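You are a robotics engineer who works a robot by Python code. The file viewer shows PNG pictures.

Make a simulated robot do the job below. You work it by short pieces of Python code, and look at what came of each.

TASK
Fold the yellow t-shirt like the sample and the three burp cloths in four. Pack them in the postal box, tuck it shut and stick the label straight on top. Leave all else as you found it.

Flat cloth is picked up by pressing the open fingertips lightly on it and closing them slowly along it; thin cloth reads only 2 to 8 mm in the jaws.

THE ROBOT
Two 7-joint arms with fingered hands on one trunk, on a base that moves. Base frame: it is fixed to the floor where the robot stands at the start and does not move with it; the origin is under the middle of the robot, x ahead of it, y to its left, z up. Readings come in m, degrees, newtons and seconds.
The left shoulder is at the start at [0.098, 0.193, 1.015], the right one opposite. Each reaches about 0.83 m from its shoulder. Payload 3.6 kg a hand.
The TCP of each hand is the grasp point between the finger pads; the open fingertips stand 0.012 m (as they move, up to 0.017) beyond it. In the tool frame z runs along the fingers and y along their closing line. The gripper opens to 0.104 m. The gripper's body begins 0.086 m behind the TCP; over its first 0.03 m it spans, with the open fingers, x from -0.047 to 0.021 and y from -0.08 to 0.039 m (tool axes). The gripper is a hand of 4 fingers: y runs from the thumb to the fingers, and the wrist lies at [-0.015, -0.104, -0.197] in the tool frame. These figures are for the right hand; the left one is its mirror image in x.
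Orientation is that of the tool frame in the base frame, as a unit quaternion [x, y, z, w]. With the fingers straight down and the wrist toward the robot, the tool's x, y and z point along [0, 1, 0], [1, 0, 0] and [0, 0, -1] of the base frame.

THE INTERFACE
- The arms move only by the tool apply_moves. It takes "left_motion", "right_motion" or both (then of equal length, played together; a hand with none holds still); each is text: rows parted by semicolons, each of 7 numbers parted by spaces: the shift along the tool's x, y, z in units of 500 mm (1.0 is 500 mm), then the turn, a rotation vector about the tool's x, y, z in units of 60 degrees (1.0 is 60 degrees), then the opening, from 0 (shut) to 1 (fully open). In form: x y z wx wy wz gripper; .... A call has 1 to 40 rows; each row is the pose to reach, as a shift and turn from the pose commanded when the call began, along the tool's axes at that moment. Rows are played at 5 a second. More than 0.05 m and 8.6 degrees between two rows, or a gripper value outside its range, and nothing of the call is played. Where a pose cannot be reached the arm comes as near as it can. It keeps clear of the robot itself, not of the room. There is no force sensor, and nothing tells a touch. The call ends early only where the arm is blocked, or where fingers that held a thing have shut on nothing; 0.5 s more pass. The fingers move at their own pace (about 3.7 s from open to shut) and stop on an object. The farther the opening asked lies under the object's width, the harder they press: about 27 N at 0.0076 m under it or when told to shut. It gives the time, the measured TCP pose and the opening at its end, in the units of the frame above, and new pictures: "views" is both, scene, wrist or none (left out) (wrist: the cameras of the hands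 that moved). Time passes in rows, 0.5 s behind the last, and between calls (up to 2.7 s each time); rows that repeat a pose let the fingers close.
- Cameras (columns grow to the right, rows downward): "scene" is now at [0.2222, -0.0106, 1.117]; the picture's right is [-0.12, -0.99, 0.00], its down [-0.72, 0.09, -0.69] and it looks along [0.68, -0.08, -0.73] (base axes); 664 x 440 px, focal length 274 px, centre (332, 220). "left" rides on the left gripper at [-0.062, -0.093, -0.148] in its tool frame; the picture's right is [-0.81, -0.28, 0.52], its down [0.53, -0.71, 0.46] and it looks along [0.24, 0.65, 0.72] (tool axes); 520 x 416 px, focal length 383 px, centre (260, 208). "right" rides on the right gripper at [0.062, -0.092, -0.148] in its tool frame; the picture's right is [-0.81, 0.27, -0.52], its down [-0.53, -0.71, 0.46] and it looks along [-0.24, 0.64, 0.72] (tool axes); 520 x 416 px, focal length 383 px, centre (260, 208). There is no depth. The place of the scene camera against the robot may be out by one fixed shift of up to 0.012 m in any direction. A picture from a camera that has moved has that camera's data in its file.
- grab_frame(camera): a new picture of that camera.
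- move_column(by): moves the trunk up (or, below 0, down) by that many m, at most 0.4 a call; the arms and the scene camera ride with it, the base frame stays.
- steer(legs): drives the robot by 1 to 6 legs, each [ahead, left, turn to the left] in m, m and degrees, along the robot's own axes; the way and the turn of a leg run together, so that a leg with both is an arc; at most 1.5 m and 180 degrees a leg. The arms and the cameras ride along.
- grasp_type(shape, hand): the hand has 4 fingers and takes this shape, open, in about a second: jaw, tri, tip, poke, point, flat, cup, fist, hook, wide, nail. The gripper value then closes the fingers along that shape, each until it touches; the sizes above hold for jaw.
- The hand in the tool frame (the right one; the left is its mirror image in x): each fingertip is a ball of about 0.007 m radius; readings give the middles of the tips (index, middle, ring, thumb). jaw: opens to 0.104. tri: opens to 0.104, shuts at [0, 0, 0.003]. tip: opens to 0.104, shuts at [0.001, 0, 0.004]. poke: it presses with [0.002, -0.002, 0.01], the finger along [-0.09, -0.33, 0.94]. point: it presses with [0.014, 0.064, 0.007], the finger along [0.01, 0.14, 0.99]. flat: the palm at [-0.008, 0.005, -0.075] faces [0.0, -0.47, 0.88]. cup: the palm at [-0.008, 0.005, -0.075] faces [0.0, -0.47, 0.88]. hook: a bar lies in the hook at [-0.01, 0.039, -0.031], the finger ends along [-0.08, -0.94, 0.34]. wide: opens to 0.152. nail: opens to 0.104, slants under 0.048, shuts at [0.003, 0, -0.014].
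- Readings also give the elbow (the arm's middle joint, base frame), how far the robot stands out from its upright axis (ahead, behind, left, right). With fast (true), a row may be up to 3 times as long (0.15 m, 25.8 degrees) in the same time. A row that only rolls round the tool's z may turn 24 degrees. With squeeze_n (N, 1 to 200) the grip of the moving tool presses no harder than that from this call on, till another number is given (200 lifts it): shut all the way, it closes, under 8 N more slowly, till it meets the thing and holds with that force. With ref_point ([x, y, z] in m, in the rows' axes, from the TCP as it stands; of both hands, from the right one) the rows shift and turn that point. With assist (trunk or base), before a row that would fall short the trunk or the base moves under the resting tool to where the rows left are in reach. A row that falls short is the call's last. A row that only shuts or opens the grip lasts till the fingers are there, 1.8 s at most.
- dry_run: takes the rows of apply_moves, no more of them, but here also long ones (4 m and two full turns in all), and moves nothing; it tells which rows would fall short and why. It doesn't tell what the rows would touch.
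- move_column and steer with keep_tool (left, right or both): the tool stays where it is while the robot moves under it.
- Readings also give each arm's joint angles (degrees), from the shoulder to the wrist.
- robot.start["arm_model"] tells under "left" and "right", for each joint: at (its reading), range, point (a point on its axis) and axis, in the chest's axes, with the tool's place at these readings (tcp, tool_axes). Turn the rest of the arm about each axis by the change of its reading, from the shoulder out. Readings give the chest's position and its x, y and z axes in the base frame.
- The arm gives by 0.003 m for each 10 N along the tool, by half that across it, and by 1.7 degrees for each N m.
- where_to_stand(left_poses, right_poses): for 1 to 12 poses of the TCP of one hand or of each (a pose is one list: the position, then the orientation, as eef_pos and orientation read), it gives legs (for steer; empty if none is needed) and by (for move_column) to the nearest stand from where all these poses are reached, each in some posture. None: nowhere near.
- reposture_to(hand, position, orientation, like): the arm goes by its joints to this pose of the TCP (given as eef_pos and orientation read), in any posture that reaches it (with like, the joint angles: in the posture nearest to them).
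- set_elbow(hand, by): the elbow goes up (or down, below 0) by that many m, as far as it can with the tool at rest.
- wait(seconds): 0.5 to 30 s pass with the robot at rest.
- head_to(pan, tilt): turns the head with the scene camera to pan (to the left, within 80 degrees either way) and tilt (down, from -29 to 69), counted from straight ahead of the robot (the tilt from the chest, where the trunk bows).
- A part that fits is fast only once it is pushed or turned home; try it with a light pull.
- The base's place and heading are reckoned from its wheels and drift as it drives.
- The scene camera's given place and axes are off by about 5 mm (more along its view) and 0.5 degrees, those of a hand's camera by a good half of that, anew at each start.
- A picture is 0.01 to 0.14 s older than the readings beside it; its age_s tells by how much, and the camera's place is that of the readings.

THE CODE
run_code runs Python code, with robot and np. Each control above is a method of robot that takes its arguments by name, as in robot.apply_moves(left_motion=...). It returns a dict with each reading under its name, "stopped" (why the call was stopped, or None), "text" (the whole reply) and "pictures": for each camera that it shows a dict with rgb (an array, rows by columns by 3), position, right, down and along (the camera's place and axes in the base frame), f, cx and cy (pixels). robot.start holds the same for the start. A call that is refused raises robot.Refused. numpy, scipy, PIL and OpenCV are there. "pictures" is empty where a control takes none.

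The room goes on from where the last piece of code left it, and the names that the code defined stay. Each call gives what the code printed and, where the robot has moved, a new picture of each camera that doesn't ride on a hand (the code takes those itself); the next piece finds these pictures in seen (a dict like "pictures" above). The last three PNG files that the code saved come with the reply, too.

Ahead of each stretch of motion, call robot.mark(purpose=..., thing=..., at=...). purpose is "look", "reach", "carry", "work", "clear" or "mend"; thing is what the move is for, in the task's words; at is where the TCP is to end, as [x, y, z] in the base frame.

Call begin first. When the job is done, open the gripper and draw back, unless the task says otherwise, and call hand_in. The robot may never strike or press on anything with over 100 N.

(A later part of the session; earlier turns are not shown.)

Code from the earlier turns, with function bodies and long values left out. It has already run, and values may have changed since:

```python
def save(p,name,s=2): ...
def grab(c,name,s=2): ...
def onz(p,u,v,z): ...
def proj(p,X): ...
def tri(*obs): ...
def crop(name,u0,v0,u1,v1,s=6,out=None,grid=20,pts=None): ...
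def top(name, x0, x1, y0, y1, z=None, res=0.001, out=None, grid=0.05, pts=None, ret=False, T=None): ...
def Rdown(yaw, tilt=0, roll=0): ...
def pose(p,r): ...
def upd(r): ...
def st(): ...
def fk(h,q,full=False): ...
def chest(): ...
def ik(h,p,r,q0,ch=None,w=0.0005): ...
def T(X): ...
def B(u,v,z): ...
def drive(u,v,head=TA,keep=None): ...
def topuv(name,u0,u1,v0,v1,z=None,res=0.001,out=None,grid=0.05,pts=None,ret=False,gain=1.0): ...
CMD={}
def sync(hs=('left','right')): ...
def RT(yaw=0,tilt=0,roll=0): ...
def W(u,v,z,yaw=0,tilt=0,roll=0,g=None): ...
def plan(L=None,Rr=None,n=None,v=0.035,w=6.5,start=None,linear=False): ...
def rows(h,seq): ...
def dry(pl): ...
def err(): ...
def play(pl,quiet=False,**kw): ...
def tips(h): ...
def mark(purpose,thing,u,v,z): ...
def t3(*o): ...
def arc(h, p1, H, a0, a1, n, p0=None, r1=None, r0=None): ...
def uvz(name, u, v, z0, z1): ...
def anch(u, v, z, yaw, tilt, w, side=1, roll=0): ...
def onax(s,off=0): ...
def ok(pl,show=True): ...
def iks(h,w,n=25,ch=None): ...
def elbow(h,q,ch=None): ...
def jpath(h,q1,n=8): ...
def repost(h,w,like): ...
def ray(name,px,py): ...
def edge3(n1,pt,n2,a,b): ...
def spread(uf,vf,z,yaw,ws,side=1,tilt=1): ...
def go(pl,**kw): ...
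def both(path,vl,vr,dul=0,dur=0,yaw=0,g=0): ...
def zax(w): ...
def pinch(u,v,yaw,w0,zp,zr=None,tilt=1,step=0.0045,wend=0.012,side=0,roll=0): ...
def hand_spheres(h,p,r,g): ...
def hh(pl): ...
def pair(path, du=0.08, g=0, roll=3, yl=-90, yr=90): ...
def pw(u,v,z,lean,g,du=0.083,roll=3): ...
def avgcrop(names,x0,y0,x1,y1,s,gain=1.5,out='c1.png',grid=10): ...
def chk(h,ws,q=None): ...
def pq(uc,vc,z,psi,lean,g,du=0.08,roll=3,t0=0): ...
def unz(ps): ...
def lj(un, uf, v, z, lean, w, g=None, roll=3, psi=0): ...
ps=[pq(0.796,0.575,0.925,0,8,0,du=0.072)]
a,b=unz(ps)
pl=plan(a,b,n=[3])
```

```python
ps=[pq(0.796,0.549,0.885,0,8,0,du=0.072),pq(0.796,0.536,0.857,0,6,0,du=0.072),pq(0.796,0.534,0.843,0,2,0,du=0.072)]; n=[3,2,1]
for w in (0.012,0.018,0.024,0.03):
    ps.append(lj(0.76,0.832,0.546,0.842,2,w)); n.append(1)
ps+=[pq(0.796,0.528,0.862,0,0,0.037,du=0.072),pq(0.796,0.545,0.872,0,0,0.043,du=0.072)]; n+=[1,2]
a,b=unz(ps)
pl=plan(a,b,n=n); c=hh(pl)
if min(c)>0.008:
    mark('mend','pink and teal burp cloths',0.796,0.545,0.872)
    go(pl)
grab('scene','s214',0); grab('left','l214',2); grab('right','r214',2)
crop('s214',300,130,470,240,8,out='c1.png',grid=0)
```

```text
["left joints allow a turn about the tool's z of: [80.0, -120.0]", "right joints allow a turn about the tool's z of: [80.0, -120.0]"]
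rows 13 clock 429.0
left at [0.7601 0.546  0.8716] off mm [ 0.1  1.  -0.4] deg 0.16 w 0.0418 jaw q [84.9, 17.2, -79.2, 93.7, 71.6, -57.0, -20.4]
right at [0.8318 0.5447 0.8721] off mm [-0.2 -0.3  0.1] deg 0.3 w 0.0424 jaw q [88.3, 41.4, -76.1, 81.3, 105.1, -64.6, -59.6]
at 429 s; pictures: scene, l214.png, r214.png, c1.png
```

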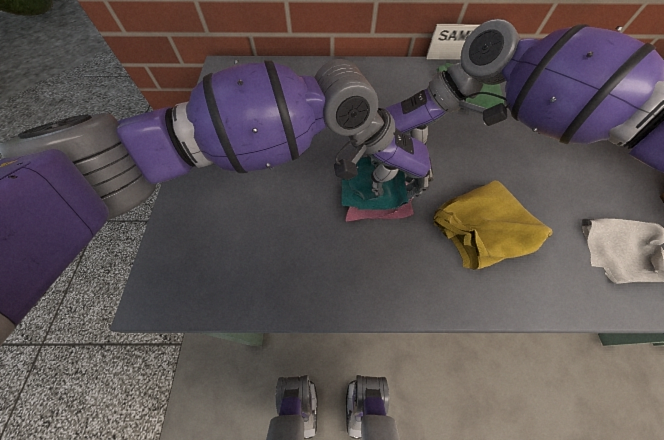

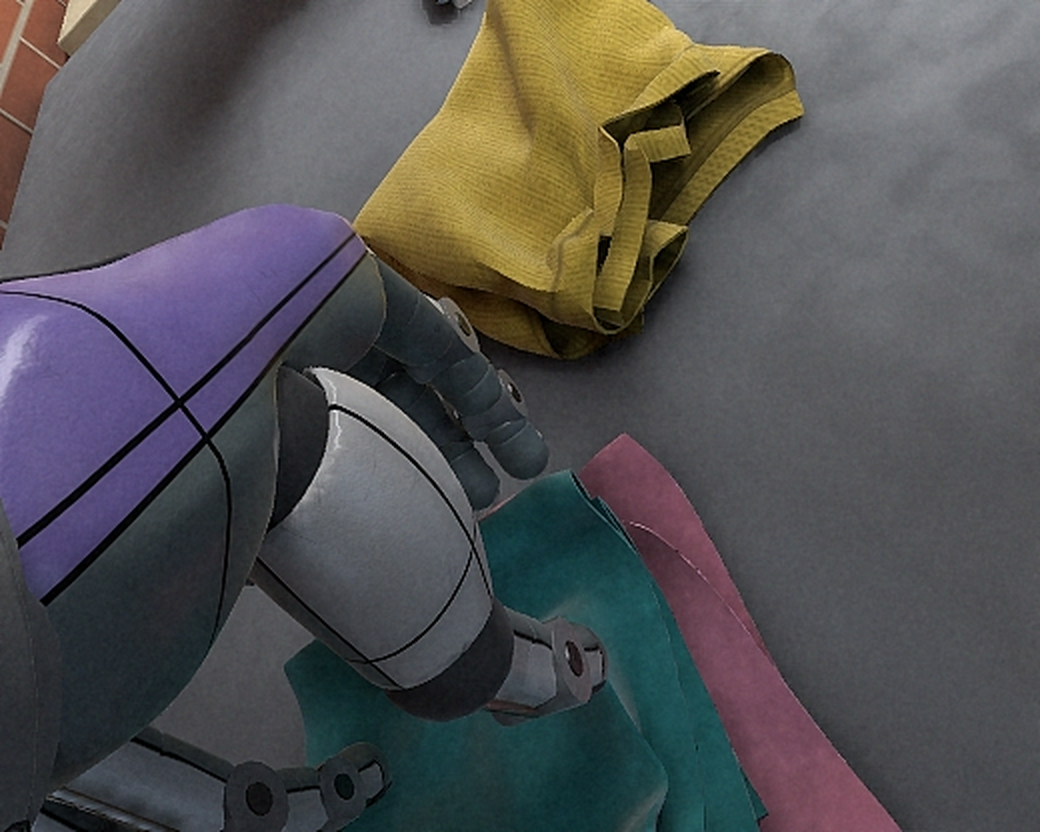

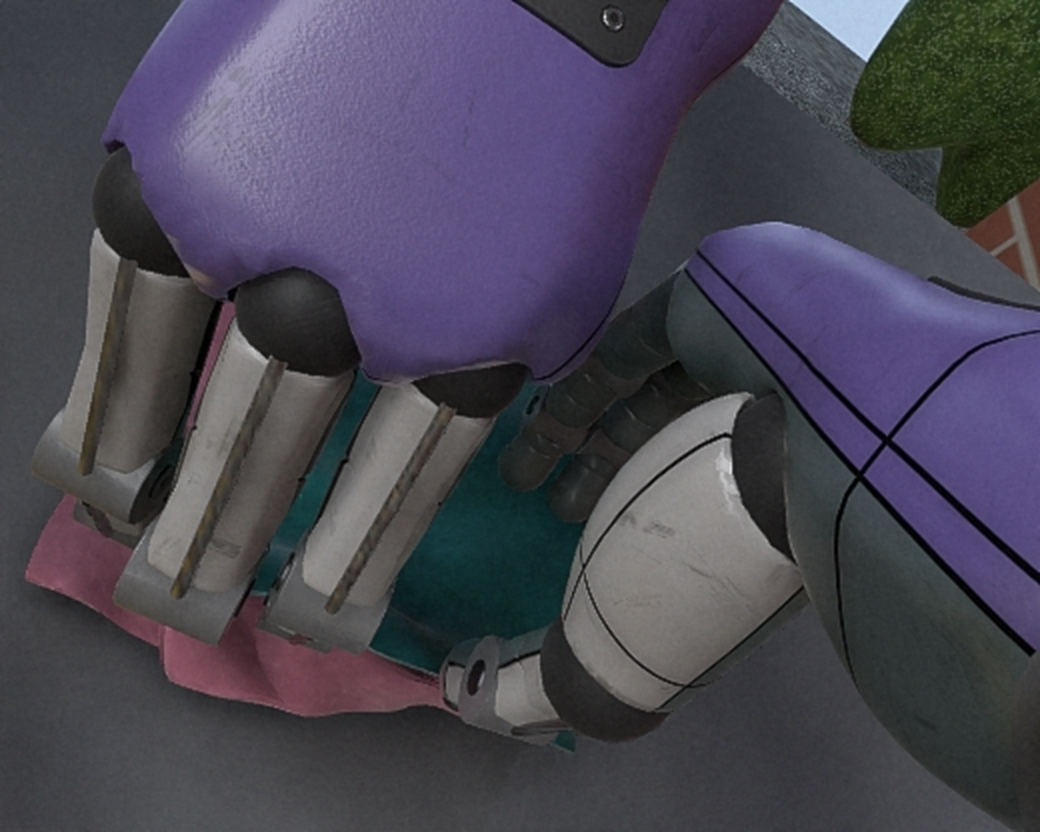

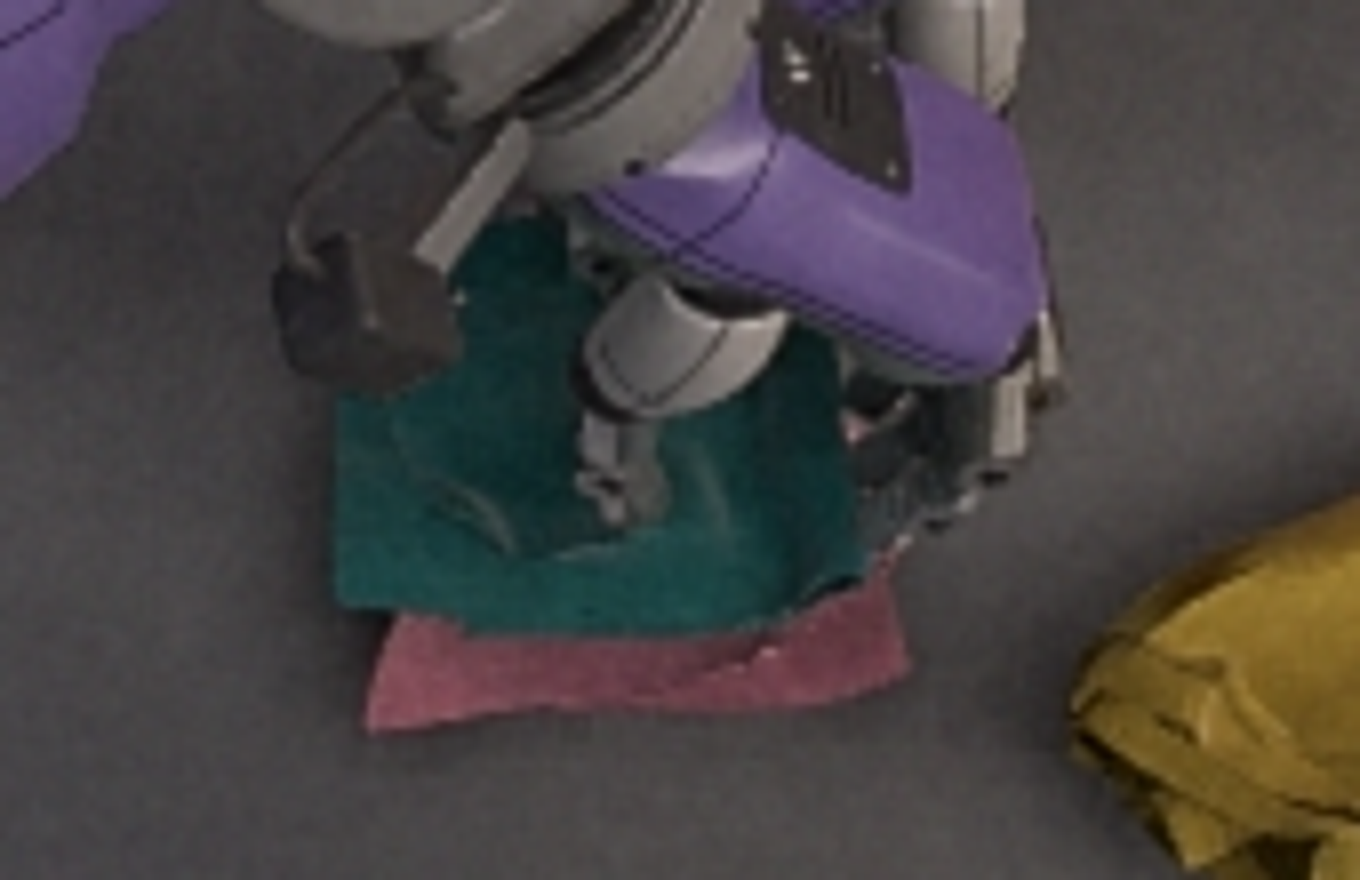

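```python
for i in range(3): grab('right','r214_%d'%i,0)
avgcrop(['r214_%d'%i for i in range(3)],0,220,320,400,4,2.2,'c2.png',20)
print(t3(('l214',312,216),('s214',413.5,213)))
print(t3(('l214',312,216),('r214',13,289)))
print(t3(('l214',286,235),('s214',407.5,202.5)))
for nm,x,y in (('r214',83,340),('r214',120,350),('r214',152,358),('r214',190,356),('r214',221,353),('r214',185,324),('r214',220,336),('r214',287,374),('l214',242,259),('l214',143,333)):
    print(nm,x,y,[np.round(T(onz(nm,x,y,z))[:2],4) for z in (0.825,0.833,0.84,0.85)])
```

```text
(array([0.7317, 0.5073, 0.8442]), [0.0023, 0.0023])
(array([0.7356, 0.5039, 0.8345]), [0.0038, 0.0038])
(array([0.7449, 0.5207, 0.8608]), [0.0021, 0.0021])
r214 83 340 [array([0.7757, 0.5009]), array([0.7758, 0.499 ]), array([0.7758, 0.4973]), array([0.7759, 0.4949])]
r214 120 350 [array([0.7929, 0.5038]), array([0.7923, 0.5017]), array([0.7917, 0.4999]), array([0.791 , 0.4973])]
r214 152 358 [array([0.8085, 0.5066]), array([0.8072, 0.5045]), array([0.8062, 0.5026]), array([0.8046, 0.4999])]
r214 190 356 [array([0.8259, 0.5153]), array([0.824 , 0.5128]), array([0.8223, 0.5106]), array([0.8198, 0.5075])]
r214 221 353 [array([0.8412, 0.5237]), array([0.8386, 0.5209]), array([0.8364, 0.5184]), array([0.8332, 0.5148])]
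r214 185 324 [array([0.8168, 0.529 ]), array([0.8152, 0.5259]), array([0.8138, 0.5233]), array([0.8119, 0.5194])]
r214 220 336 [array([0.8374, 0.5318]), array([0.835 , 0.5286]), array([0.8329, 0.5258]), array([0.8299, 0.5218])]
r214 287 374 [array([0.8826, 0.5296]), array([0.8783, 0.5265]), array([0.8747, 0.5238]), array([0.8694, 0.52  ])]
l214 242 259 [array([0.7911, 0.4924]), array([0.7869, 0.4985]), array([0.7832, 0.5038]), array([0.7779, 0.5113])]
l214 143 333 [array([0.8882, 0.498 ]), array([0.8799, 0.5038]), array([0.8727, 0.5089]), array([0.8623, 0.5162])]
at 429 s; pictures: c2.png
```

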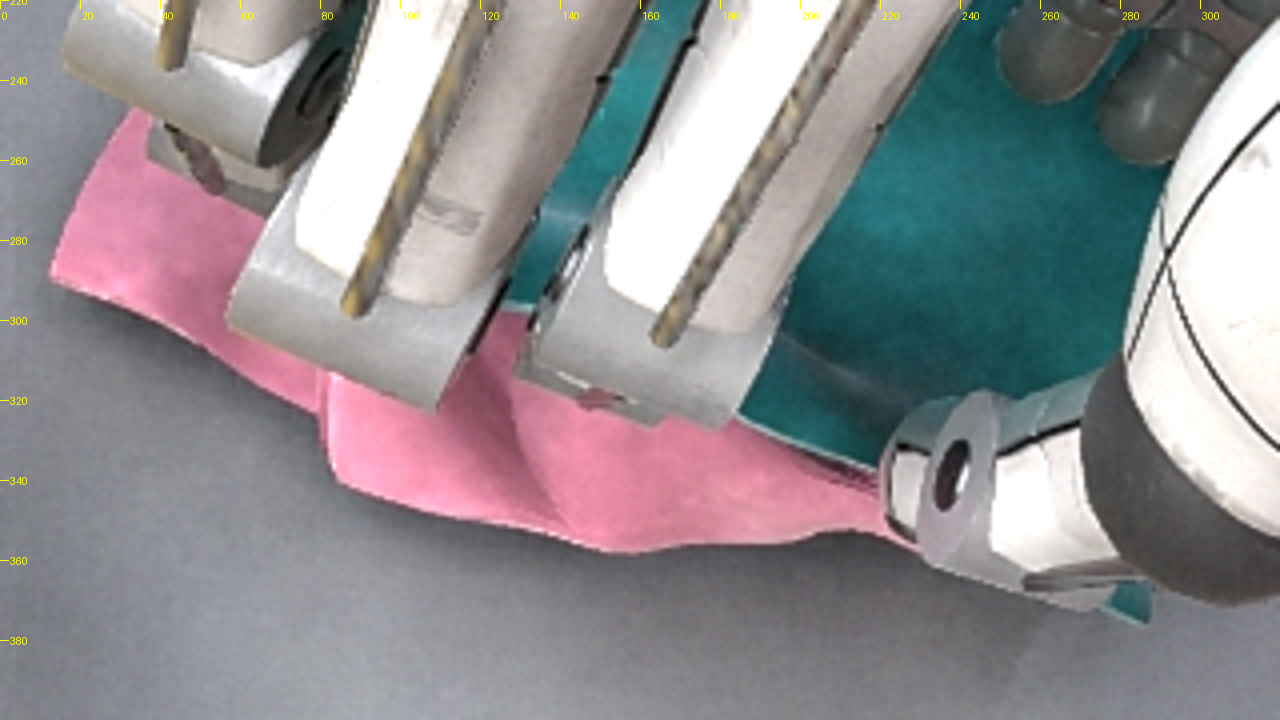

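```python
uc,vc,psi,du=0.803,0.547,7,0.069
w0=0.044; zp=0.8303
ps=[pq(uc,vc,0.860,psi,0,w0,du=du,t0=1),pq(uc,vc,0.842,psi,0,w0,du=du,t0=1),pq(uc,vc,zp,psi,0,w0,du=du,t0=1)]; n=[2,1,2]
ws=list(np.arange(w0-0.004,0.011,-0.004))
for i,w in enumerate(ws): ps.append(pq(uc,vc,zp+0.0012*(i+1)/len(ws),psi,0,w,du=du,t0=1)); n.append(1)
for i in range(4): ps.append(pq(uc,vc,0.832,psi,0,0,du=du,t0=1)); n.append(1)
ps+=[pq(uc,vc+0.002,0.858,psi,0,0,du=du),pq(uc-0.002,vc+0.02,0.90,5,3,0,du=du+0.002)]; n+=[2,3]
a,b=unz(ps)
pl=plan(a,b,n=n); c=hh(pl); print(np.round(c,3))
if min(c)>0.008:
    mark('reach','pink and teal burp cloths',uc,vc,zp)
    go(pl)
grab('scene','s215',0); grab('left','l215',2); grab('right','r215',2)
crop('s215',300,130,470,240,8,out='c1.png',grid=0)
```

```text
[0.013 0.012 0.012 0.012 0.012 0.012 0.012 0.012 0.012 0.012 0.012 0.012
 0.012 0.012 0.012 0.012 0.012 0.012 0.012 0.012 0.013 0.014]
["left joints allow a turn about the tool's z of: [80.0, -100.0]", "right joints allow a turn about the tool's z of: [80.0, -110.0]"]
rows 22 clock 435.7
left at [0.766  0.5643 0.8995] off mm [ 0.4  0.4 -0.5] deg 0.26 w 0.0087 jaw q [88.0, 19.1, -78.0, 97.6, 70.1, -61.9, -12.3]
right at [0.8362 0.5702 0.9003] off mm [-0.1  0.1  0.3] deg 0.25 w 0.0102 jaw q [90.0, 37.9, -73.9, 79.0, 108.1, -68.8, -62.8]
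at 436 s; pictures: scene, l215.png, r215.png, c1.png
```

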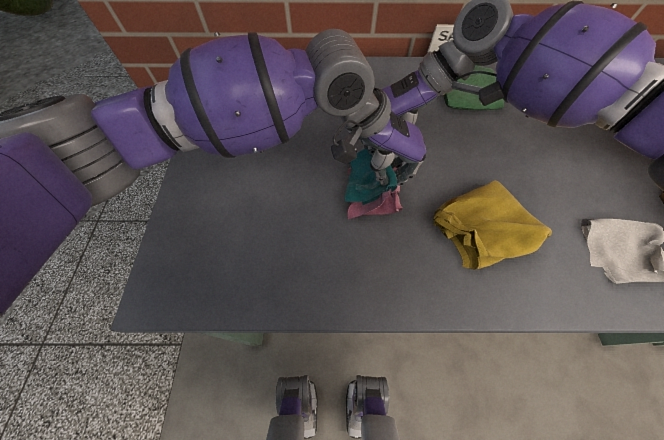

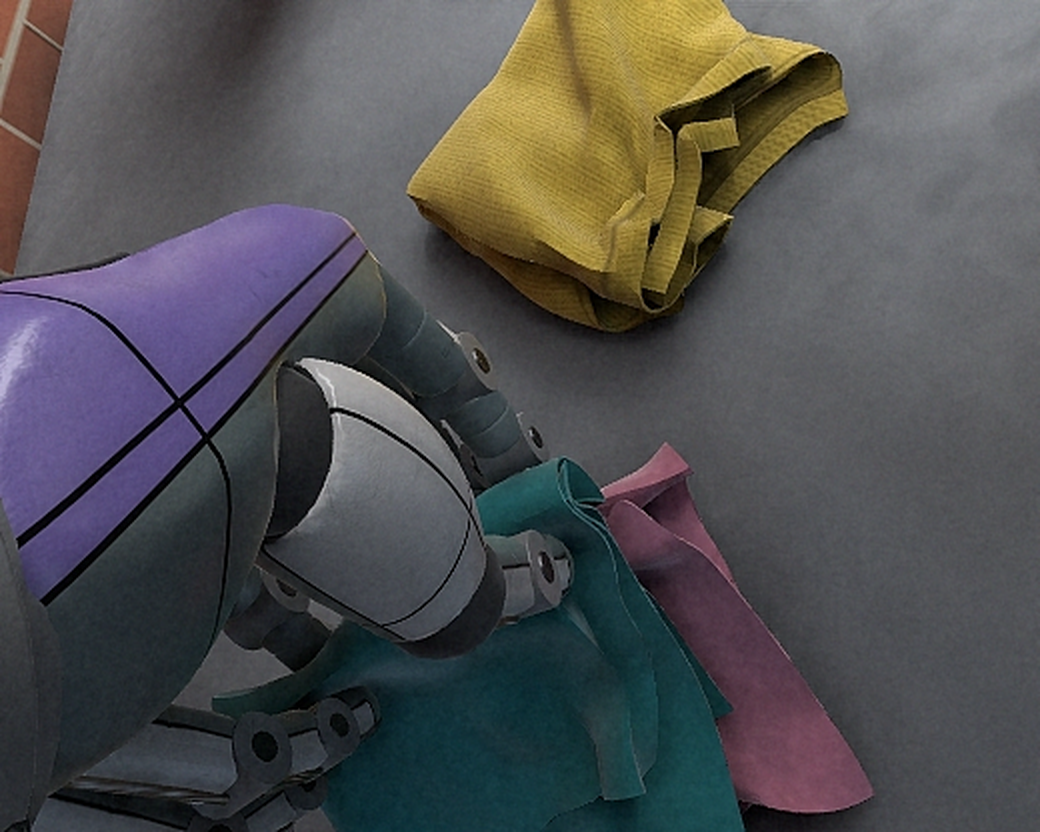

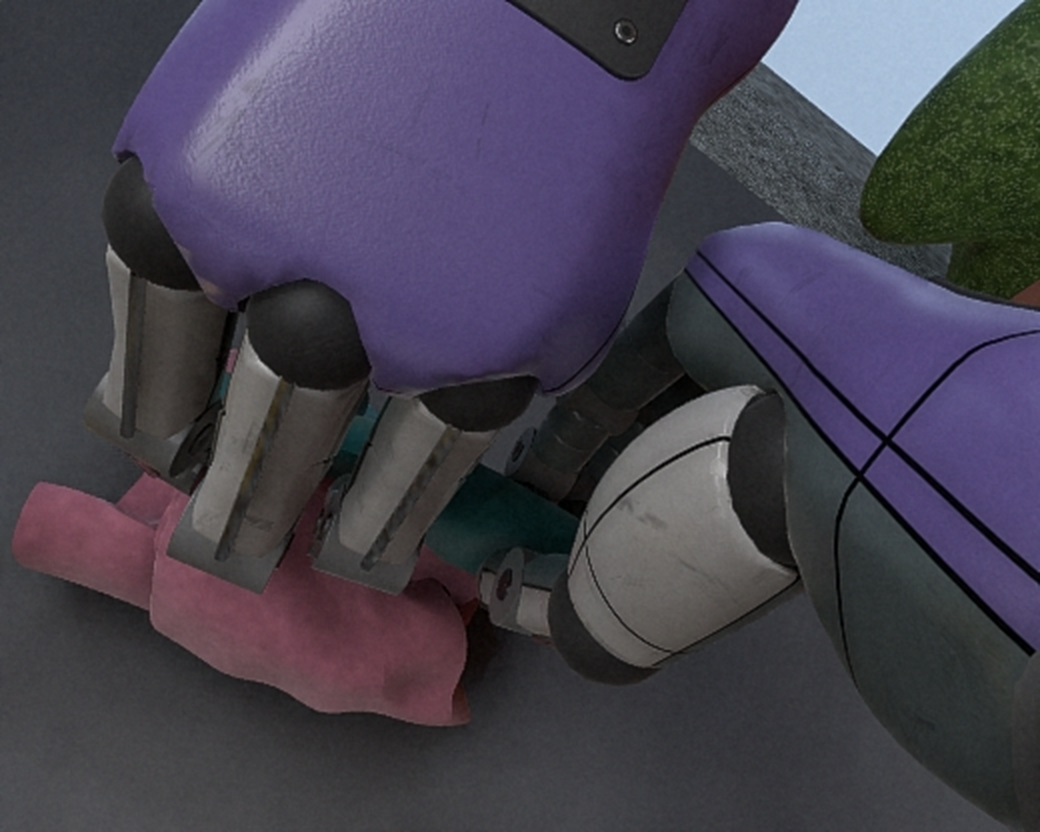

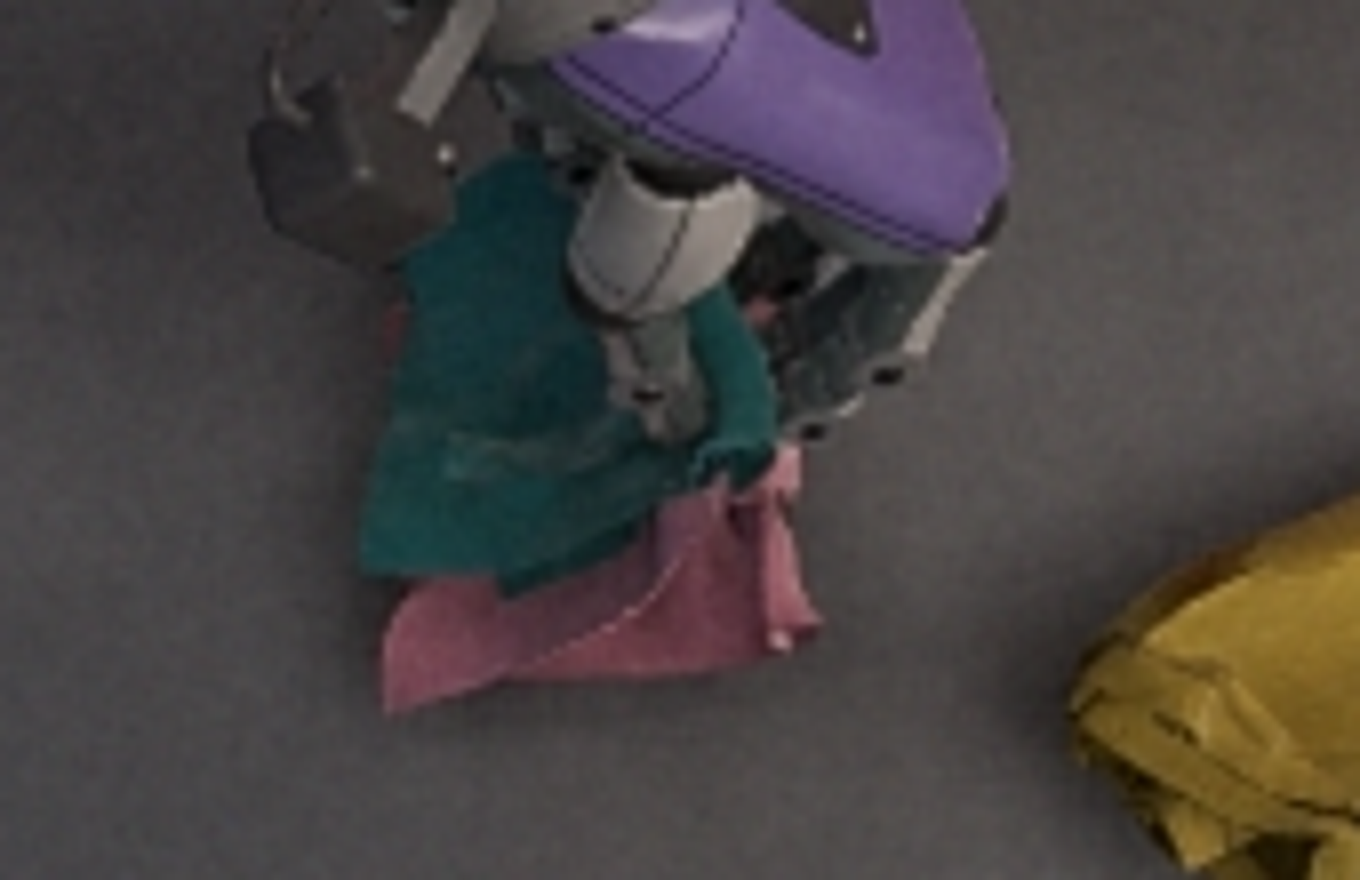

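```python
for i in range(3): grab('right','r215_%d'%i,0); grab('left','l215_%d'%i,0); grab('scene','s215_%d'%i,0)
avgcrop(['r215_%d'%i for i in range(3)],0,200,320,400,4,2.2,'c2.png',20)
avgcrop(['l215_%d'%i for i in range(3)],250,200,450,416,5,1.6,'c3.png',20)
avgcrop(['s215_%d'%i for i in range(3)],335,150,425,230,13,1.7,'c1.png',10)
print(t3(('l215',333,221),('s215',402.5,208)))
print(t3(('l215',346,236),('s215',397.5,211)))
print(t3(('l215',333,221),('r215',8,279)))
print(t3(('l215',436,398),('s215',348.5,219)))
```

```text
(array([0.7307, 0.5329, 0.8668]), [0.0015, 0.0015])
(array([0.729 , 0.5407, 0.8588]), [0.0015, 0.0015])
(array([0.7368, 0.5281, 0.8525]), [0.0045, 0.0045])
(array([0.7248, 0.6284, 0.8372]), [0.0008, 0.0008])
at 436 s; pictures: c2.png, c3.png, c1.png
```

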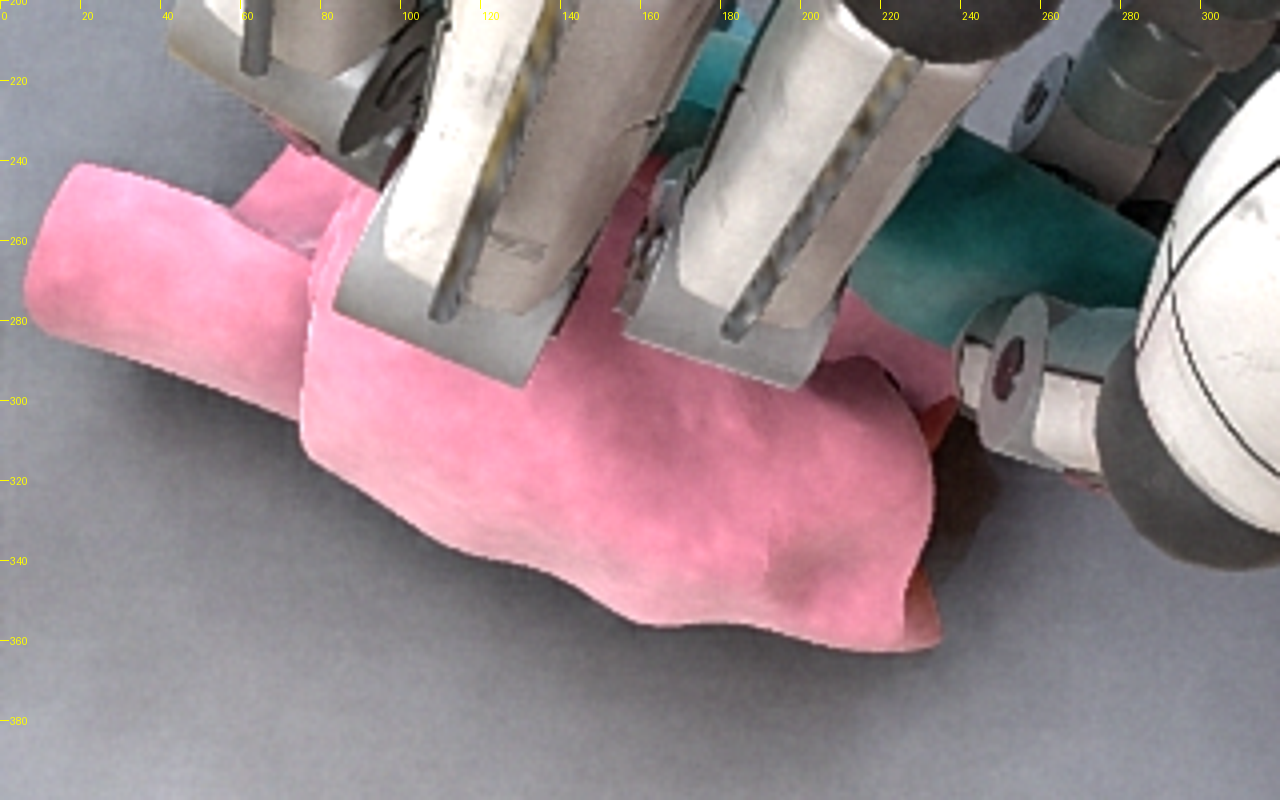

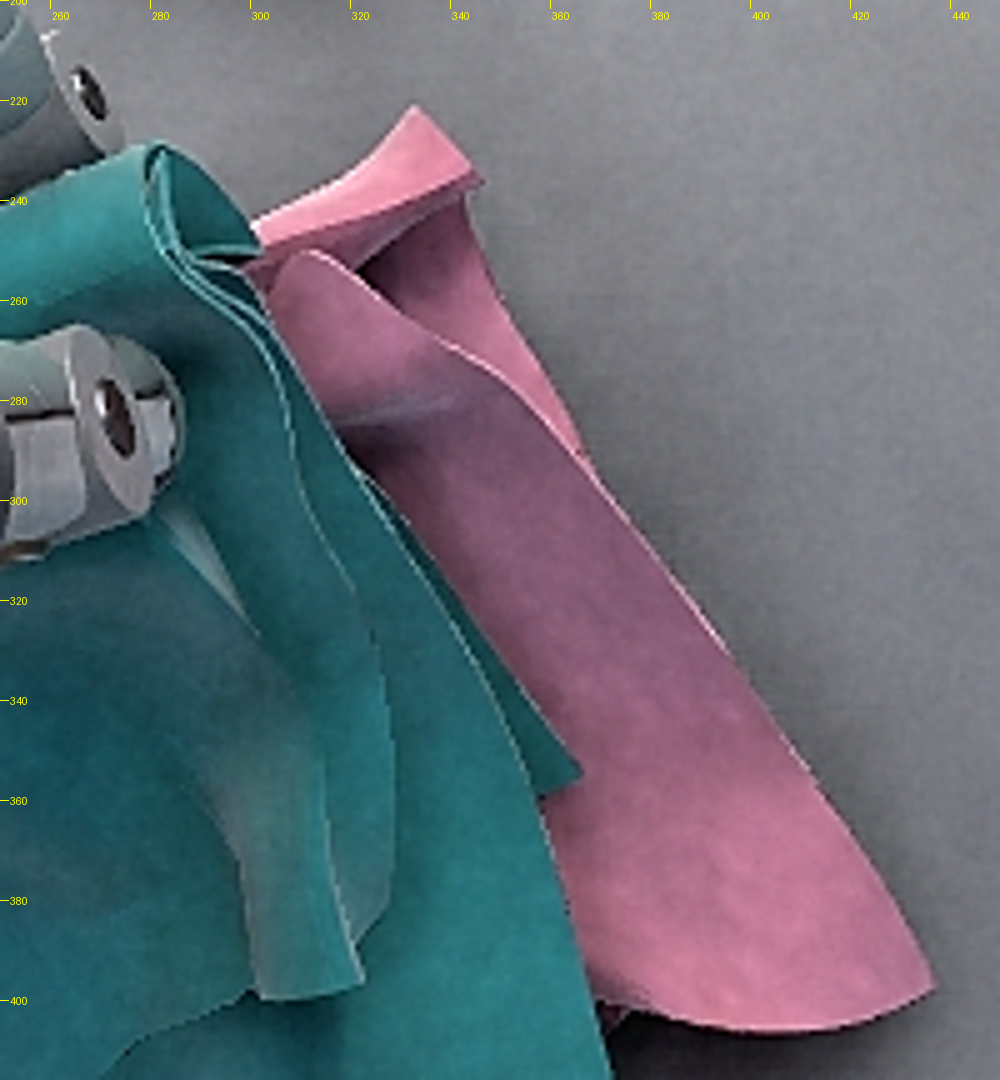

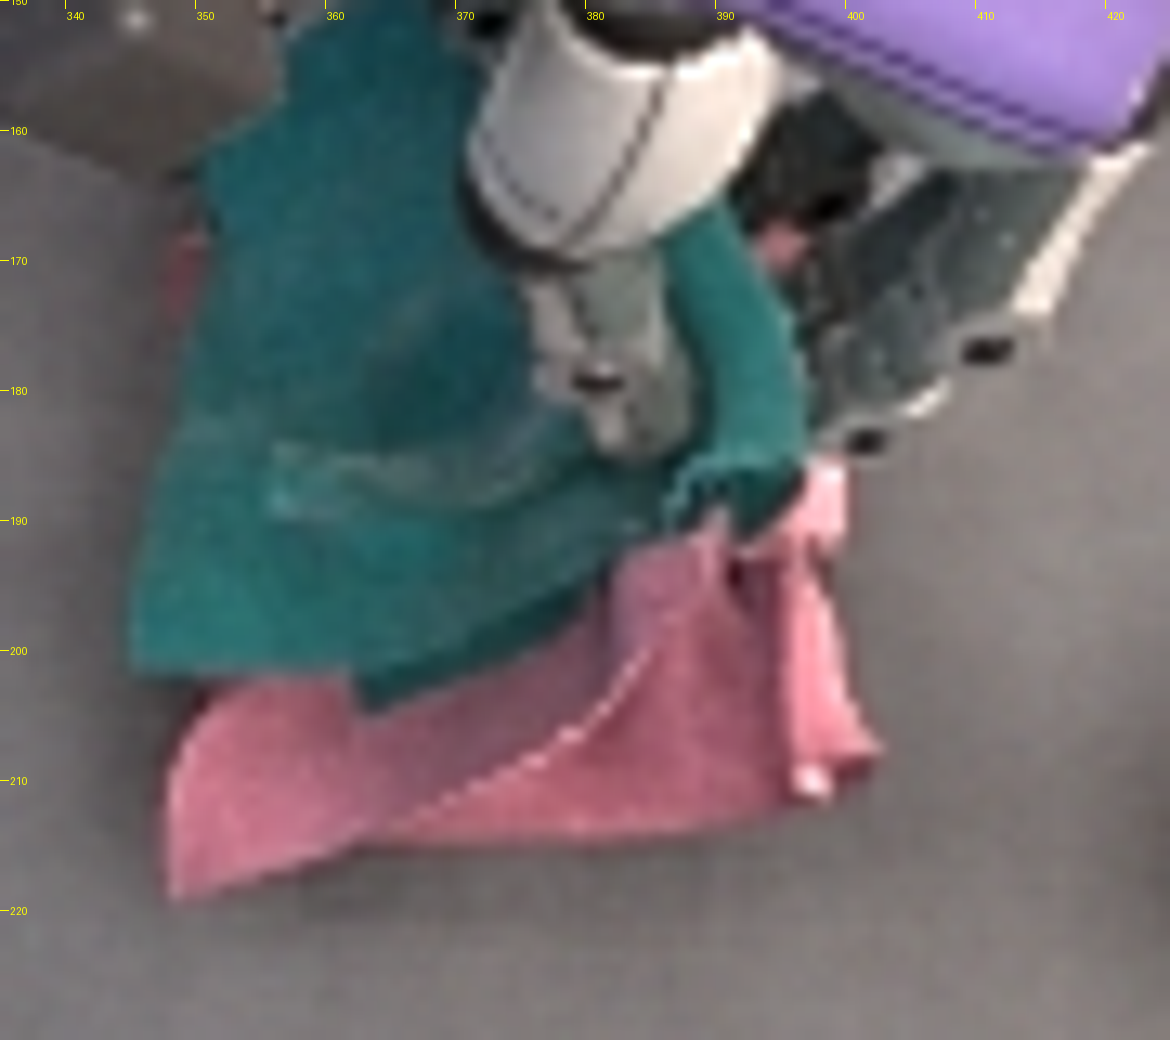

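```python
for nm,x,y in (('r215',233,361),('r215',160,356),('r215',110,336),('r215',76,312)):
    print(nm,x,y,[np.round(T(onz(nm,x,y,z))[:2],4) for z in (0.845,0.855,0.865)])
hs=hand_spheres('left',*W(0.76,0.54,0.856,-90,-30,3,g=0.09))
print(type(hs),np.shape(hs[0]),np.shape(hs[1]) if len(hs)==2 else len(hs))
def lowest(h,w):
    s=hand_spheres(h,*w)
    if isinstance(s,tuple): c,r=s
    else: s=np.array([list(x[0])+[x[1]] for x in s]) if not isinstance(s,np.ndarray) else s; c,r=s[:,:3],s[:,3]
    c=np.array(c); r=np.array(r); o=np.argsort(c[:,2]-r)[:5]
    return [(np.round(c[i],3).tolist(),round(float(c[i,2]-r[i]),3)) for i in o]
for ln in (30,38,45):
    for w in (0.09,0.04,0.012):
        x=anch(0.759,0.52,0.8325,-87,-ln,w,1,3)
        print(ln,w,np.round(T(x[0]),3),lowest('left',x)[:4])
chk('left',[anch(0.759,0.495,0.8325,-87,-ln,0.09,1,3) for ln in (30,38,45)]+[anch(0.759,0.535,0.8325,-87,-ln,0.01,1,3) for ln in (30,38,45)])
chk('right',[anch(0.827,0.51,0.8325,93,ln,0.06,-1,3) for ln in (25,30,38)])
```

```text
r215 233 361 [array([0.8579, 0.5556]), array([0.8545, 0.5512]), array([0.8512, 0.5467])]
r215 160 356 [array([0.8203, 0.5378]), array([0.8188, 0.5342]), array([0.8173, 0.5307])]
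r215 110 336 [array([0.7935, 0.5338]), array([0.7934, 0.5304]), array([0.7932, 0.5271])]
r215 76 312 [array([0.7733, 0.5354]), array([0.7741, 0.5319]), array([0.775 , 0.5285])]
<class 'numpy.ndarray'> (4,) 66
30 0.09 [0.757 0.564 0.858] [([0.77, 0.521, 0.829], 0.822), ([0.753, 0.52, 0.829], 0.822), ([0.787, 0.519, 0.833], 0.826), ([0.753, 0.512, 0.837], 0.829)]
30 0.04 [0.758 0.542 0.846] [([0.77, 0.521, 0.829], 0.822), ([0.753, 0.52, 0.829], 0.822), ([0.787, 0.519, 0.833], 0.826), ([0.753, 0.508, 0.835], 0.827)]
30 0.012 [0.758 0.53  0.839] [([0.77, 0.521, 0.829], 0.822), ([0.753, 0.52, 0.829], 0.822), ([0.787, 0.519, 0.833], 0.826), ([0.753, 0.508, 0.835], 0.827)]
38 0.09 [0.757 0.559 0.864] [([0.77, 0.521, 0.829], 0.822), ([0.753, 0.52, 0.829], 0.822), ([0.787, 0.518, 0.833], 0.826), ([0.753, 0.511, 0.836], 0.828)]
38 0.04 [0.758 0.539 0.849] [([0.77, 0.521, 0.829], 0.822), ([0.753, 0.52, 0.829], 0.822), ([0.753, 0.507, 0.833], 0.826), ([0.771, 0.508, 0.833], 0.826)]
38 0.012 [0.758 0.528 0.84 ] [([0.77, 0.521, 0.829], 0.822), ([0.753, 0.52, 0.829], 0.822), ([0.753, 0.507, 0.833], 0.826), ([0.771, 0.508, 0.833], 0.826)]
45 0.09 [0.757 0.555 0.869] [([0.77, 0.521, 0.829], 0.822), ([0.753, 0.52, 0.829], 0.822), ([0.787, 0.518, 0.833], 0.826), ([0.753, 0.51, 0.835], 0.827)]
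45 0.04 [0.758 0.537 0.851] [([0.77, 0.521, 0.829], 0.822), ([0.753, 0.52, 0.829], 0.822), ([0.753, 0.507, 0.832], 0.824), ([0.771, 0.508, 0.832], 0.824)]
45 0.012 [0.758 0.527 0.841] [([0.77, 0.521, 0.829], 0.822), ([0.753, 0.52, 0.829], 0.822), ([0.753, 0.507, 0.832], 0.824), ([0.771, 0.508, 0.832], 0.824)]
left [0.757 0.539 0.858] [ 94.  -3. -89.  75.  68. -80. -10.] 0.0
left [0.757 0.534 0.864] [ 95. -11. -90.  65.  70. -86. -12.] 0.0
left [0.757 0.53  0.869] [ 96. -18. -92.  55.  70. -90. -15.] 0.0
left [0.758 0.544 0.838] [ 92.  -3. -89.  73.  67. -78. -12.] 0.0
left [0.758 0.543 0.839] [ 93. -10. -91.  65.  68. -84. -13.] 0.0
left [0.758 0.541 0.84 ] [ 93. -16. -93.  55.  68. -88. -15.] 0.0
right [0.825 0.542 0.848] [ 73.  39. -61.  65. 126. -71. -91.] 0.0
right [0.826 0.541 0.851] [ 71.  38. -58.  61. 130. -74. -95.] 0.0
right [0.826 0.537 0.855] [  70.   36.  -55.   54.  136.  -80. -102.] 0.0
at 436 s; pictures: none, as the robot has not moved
```

```python
def lf(u,v,z,ln,w,psi=4,g=None):
    x=anch(u,v,z,-90+psi,-ln,w,1,3)
    return x if g is None else (x[0],x[1],g)
L=[lf(0.765,0.540,0.899,6,0.02),lf(0.763,0.512,0.89,16,0.045),lf(0.761,0.497,0.865,26,0.068),lf(0.761,0.497,0.8335,33,0.085)]
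pl=plan(L,None,n=[2,4,4,3]); 
pl2=dict(pl); pl2['right']=[tuple(CMD['right'])]*len(pl['left'])
c=hh(pl2); print(np.round(c,3))
if min(c)>0.006:
    mark('reach','pink and teal burp cloths',0.761,0.54,0.86)
    go(pl)
grab('scene','s216',0); grab('left','l216',2); grab('right','r216',2)
crop('s216',300,130,470,240,8,out='c1.png',grid=0)
```

```text
[ 0.015  0.017  0.017  0.017  0.018  0.017  0.01   0.006  0.003 -0.001
 -0.003 -0.004 -0.006]
at 436 s; pictures: l216.png, r216.png, c1.png
```

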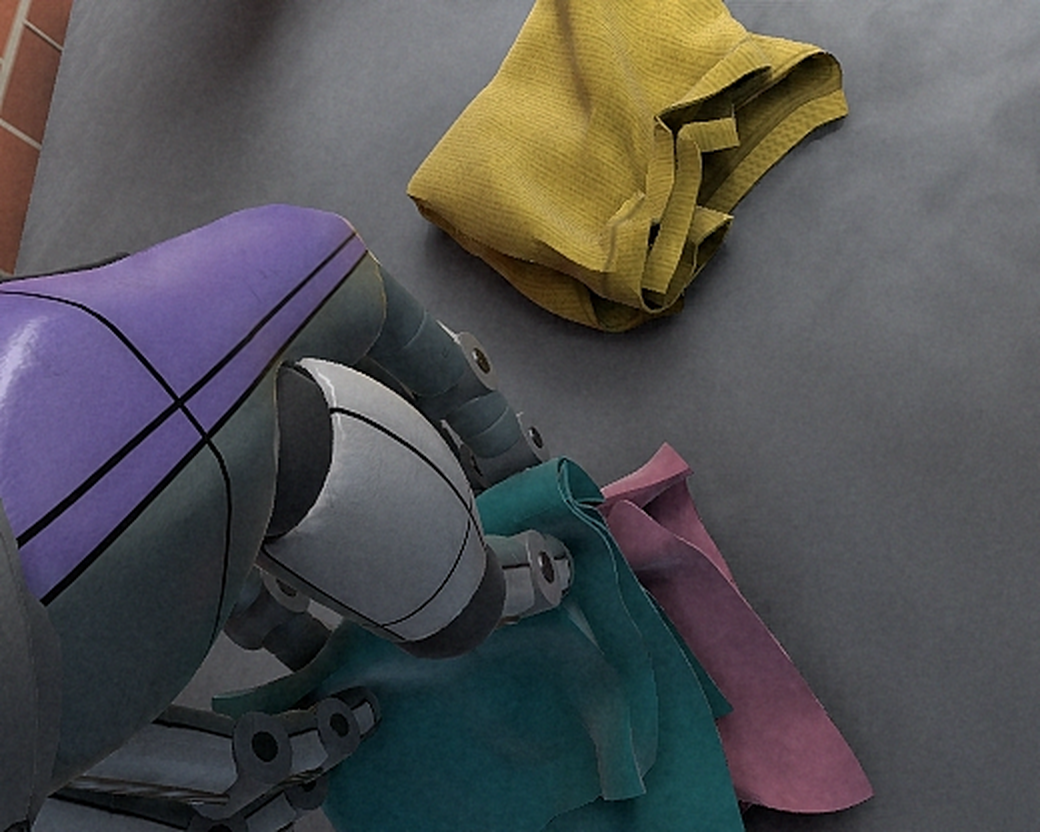

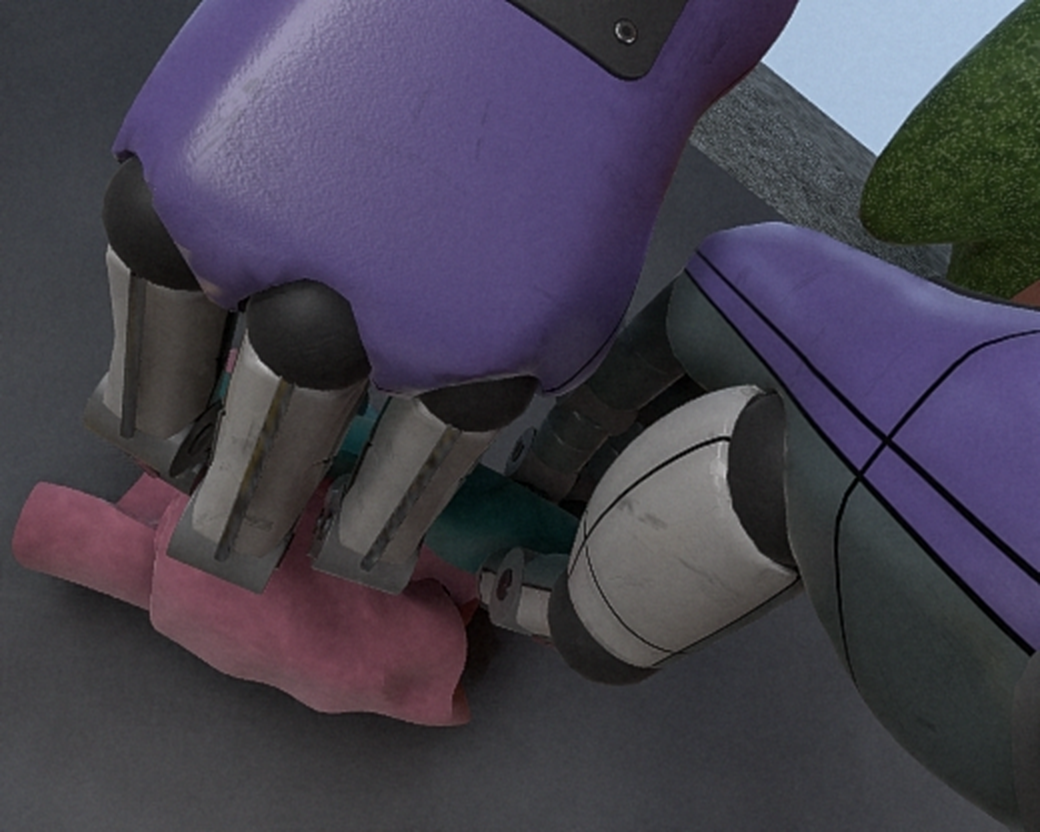

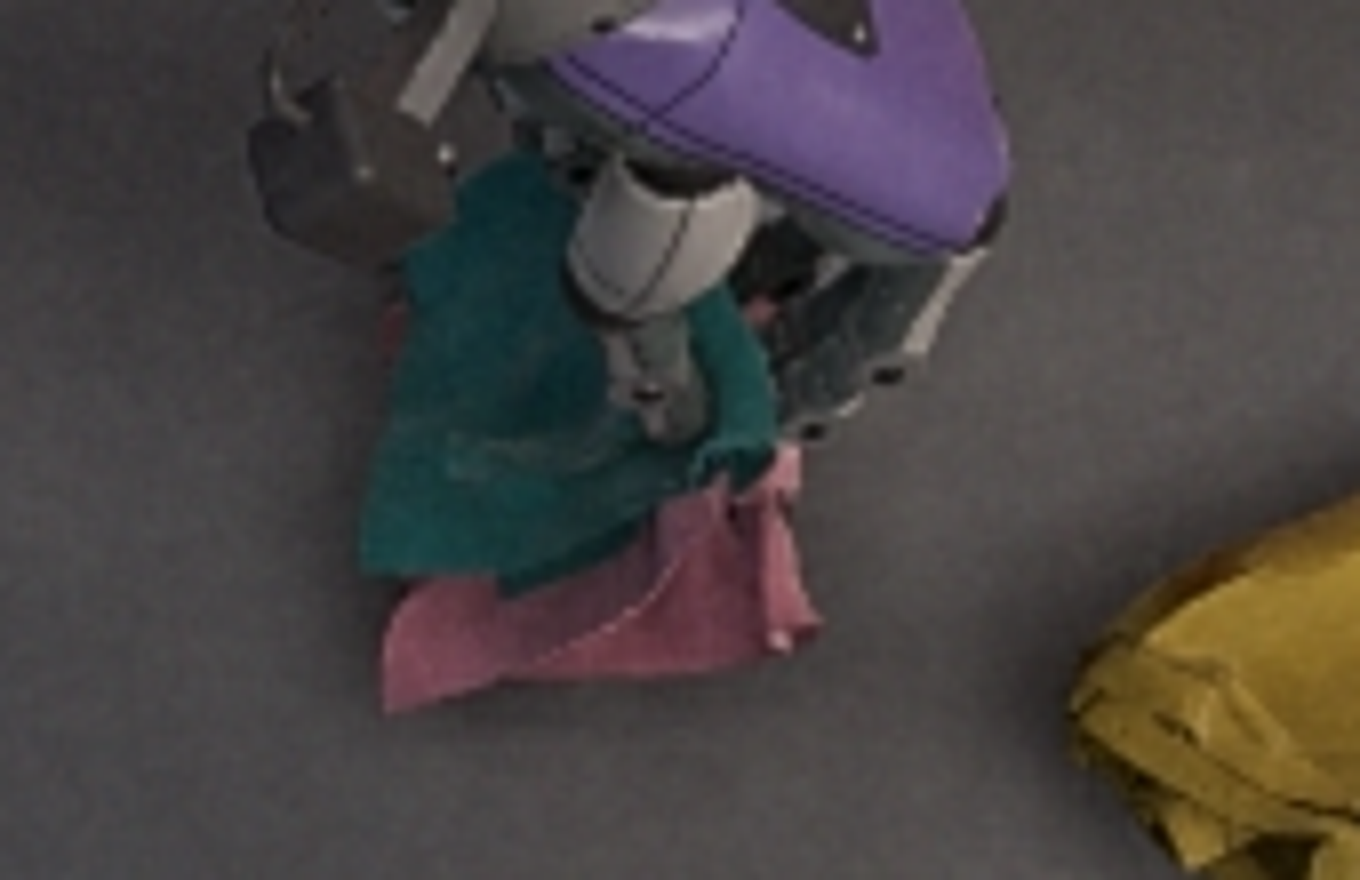

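```python
def hclr(wl,wr):
    A=hand_spheres('left',*wl); Bq=hand_spheres('right',*wr)
    d=np.linalg.norm(A[:,None,:3]-Bq[None,:,:3],axis=2)-A[:,None,3]-Bq[None,:,3]
    i,j=np.unravel_index(np.argmin(d),d.shape)
    return round(float(d[i,j]),3),np.round(A[i],3).tolist(),np.round(Bq[j],3).tolist()
print(hclr(L[-1],tuple(CMD['right'])))
for ln in (3,12,20,28):
    for rl in (3,9):
        for yw in (95,102):
            wr=W(0.837,0.567,0.897,yw,ln,rl,g=0)
            print(ln,rl,yw,[hclr(x,wr)[0] for x in L+[lf(0.761,0.54,0.8335,33,0.085),lf(0.761,0.54,0.8335,33,0.02)]])
```

```text
(-0.006, [0.766, 0.505, 1.029, 0.035], [0.791, 0.465, 1.046, 0.021])
3 3 95 [0.017, 0.019, 0.001, -0.004, 0.022, 0.006]
3 3 102 [0.015, 0.022, 0.012, 0.007, 0.019, 0.015]
3 9 95 [0.024, 0.026, 0.01, 0.005, 0.028, 0.01]
3 9 102 [0.026, 0.032, 0.021, 0.014, 0.028, 0.019]
12 3 95 [0.017, 0.02, 0.014, 0.011, 0.022, 0.022]
12 3 102 [0.017, 0.022, 0.025, 0.022, 0.021, 0.027]
12 9 95 [0.025, 0.03, 0.022, 0.02, 0.028, 0.029]
12 9 102 [0.027, 0.032, 0.034, 0.032, 0.028, 0.034]
20 3 95 [0.017, 0.021, 0.023, 0.022, 0.022, 0.022]
20 3 102 [0.019, 0.024, 0.026, 0.029, 0.021, 0.025]
20 9 95 [0.025, 0.03, 0.033, 0.031, 0.028, 0.028]
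20 9 102 [0.03, 0.034, 0.036, 0.039, 0.028, 0.032]
28 3 95 [0.018, 0.021, 0.023, 0.024, 0.022, 0.022]
28 3 102 [0.021, 0.025, 0.028, 0.029, 0.022, 0.023]
28 9 95 [0.026, 0.03, 0.033, 0.033, 0.028, 0.029]
28 9 102 [0.031, 0.036, 0.038, 0.037, 0.028, 0.029]
at 436 s; pictures: none, as the robot has not moved
```

```python
Rr=[W(0.8365,0.569,0.90,96,7,4,g=0),W(0.837,0.568,0.90,97,14,6,g=0),W(0.837,0.568,0.901,97,14,6,g=0),W(0.837,0.568,0.902,97,14,6,g=0)]
pl=plan(L,Rr,n=[2,4,4,3]); c=hh(pl); print(np.round(c,3))
if min(c)>0.008:
    mark('reach','pink and teal burp cloths',0.761,0.54,0.86)
    go(pl)
grab('scene','s216',0); grab('left','l216',2); grab('right','r216',2)
crop('s216',300,130,470,240,8,out='c1.png',grid=0)
```

```text
[0.016 0.018 0.02  0.023 0.025 0.027 0.028 0.029 0.027 0.024 0.023 0.022
 0.022]
["left joints allow a turn about the tool's z of: [30.0, -90.0]", "right joints allow a turn about the tool's z of: [30.0, -60.0]"]
rows 13 clock 438.9
left at [0.758  0.5377 0.86  ] off mm [-0.1  0.8 -0.2] deg 0.24 w 0.0855 jaw q [95.2, -6.0, -90.5, 71.2, 69.8, -81.1, -9.5]
right at [0.8369 0.568  0.9018] off mm [-0.1 -0.  -0.2] deg 0.09 w 0.0102 jaw q [85.8, 36.2, -68.2, 69.4, 118.3, -74.5, -75.1]
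at 439 s; pictures: scene, l216.png, r216.png, c1.png
```

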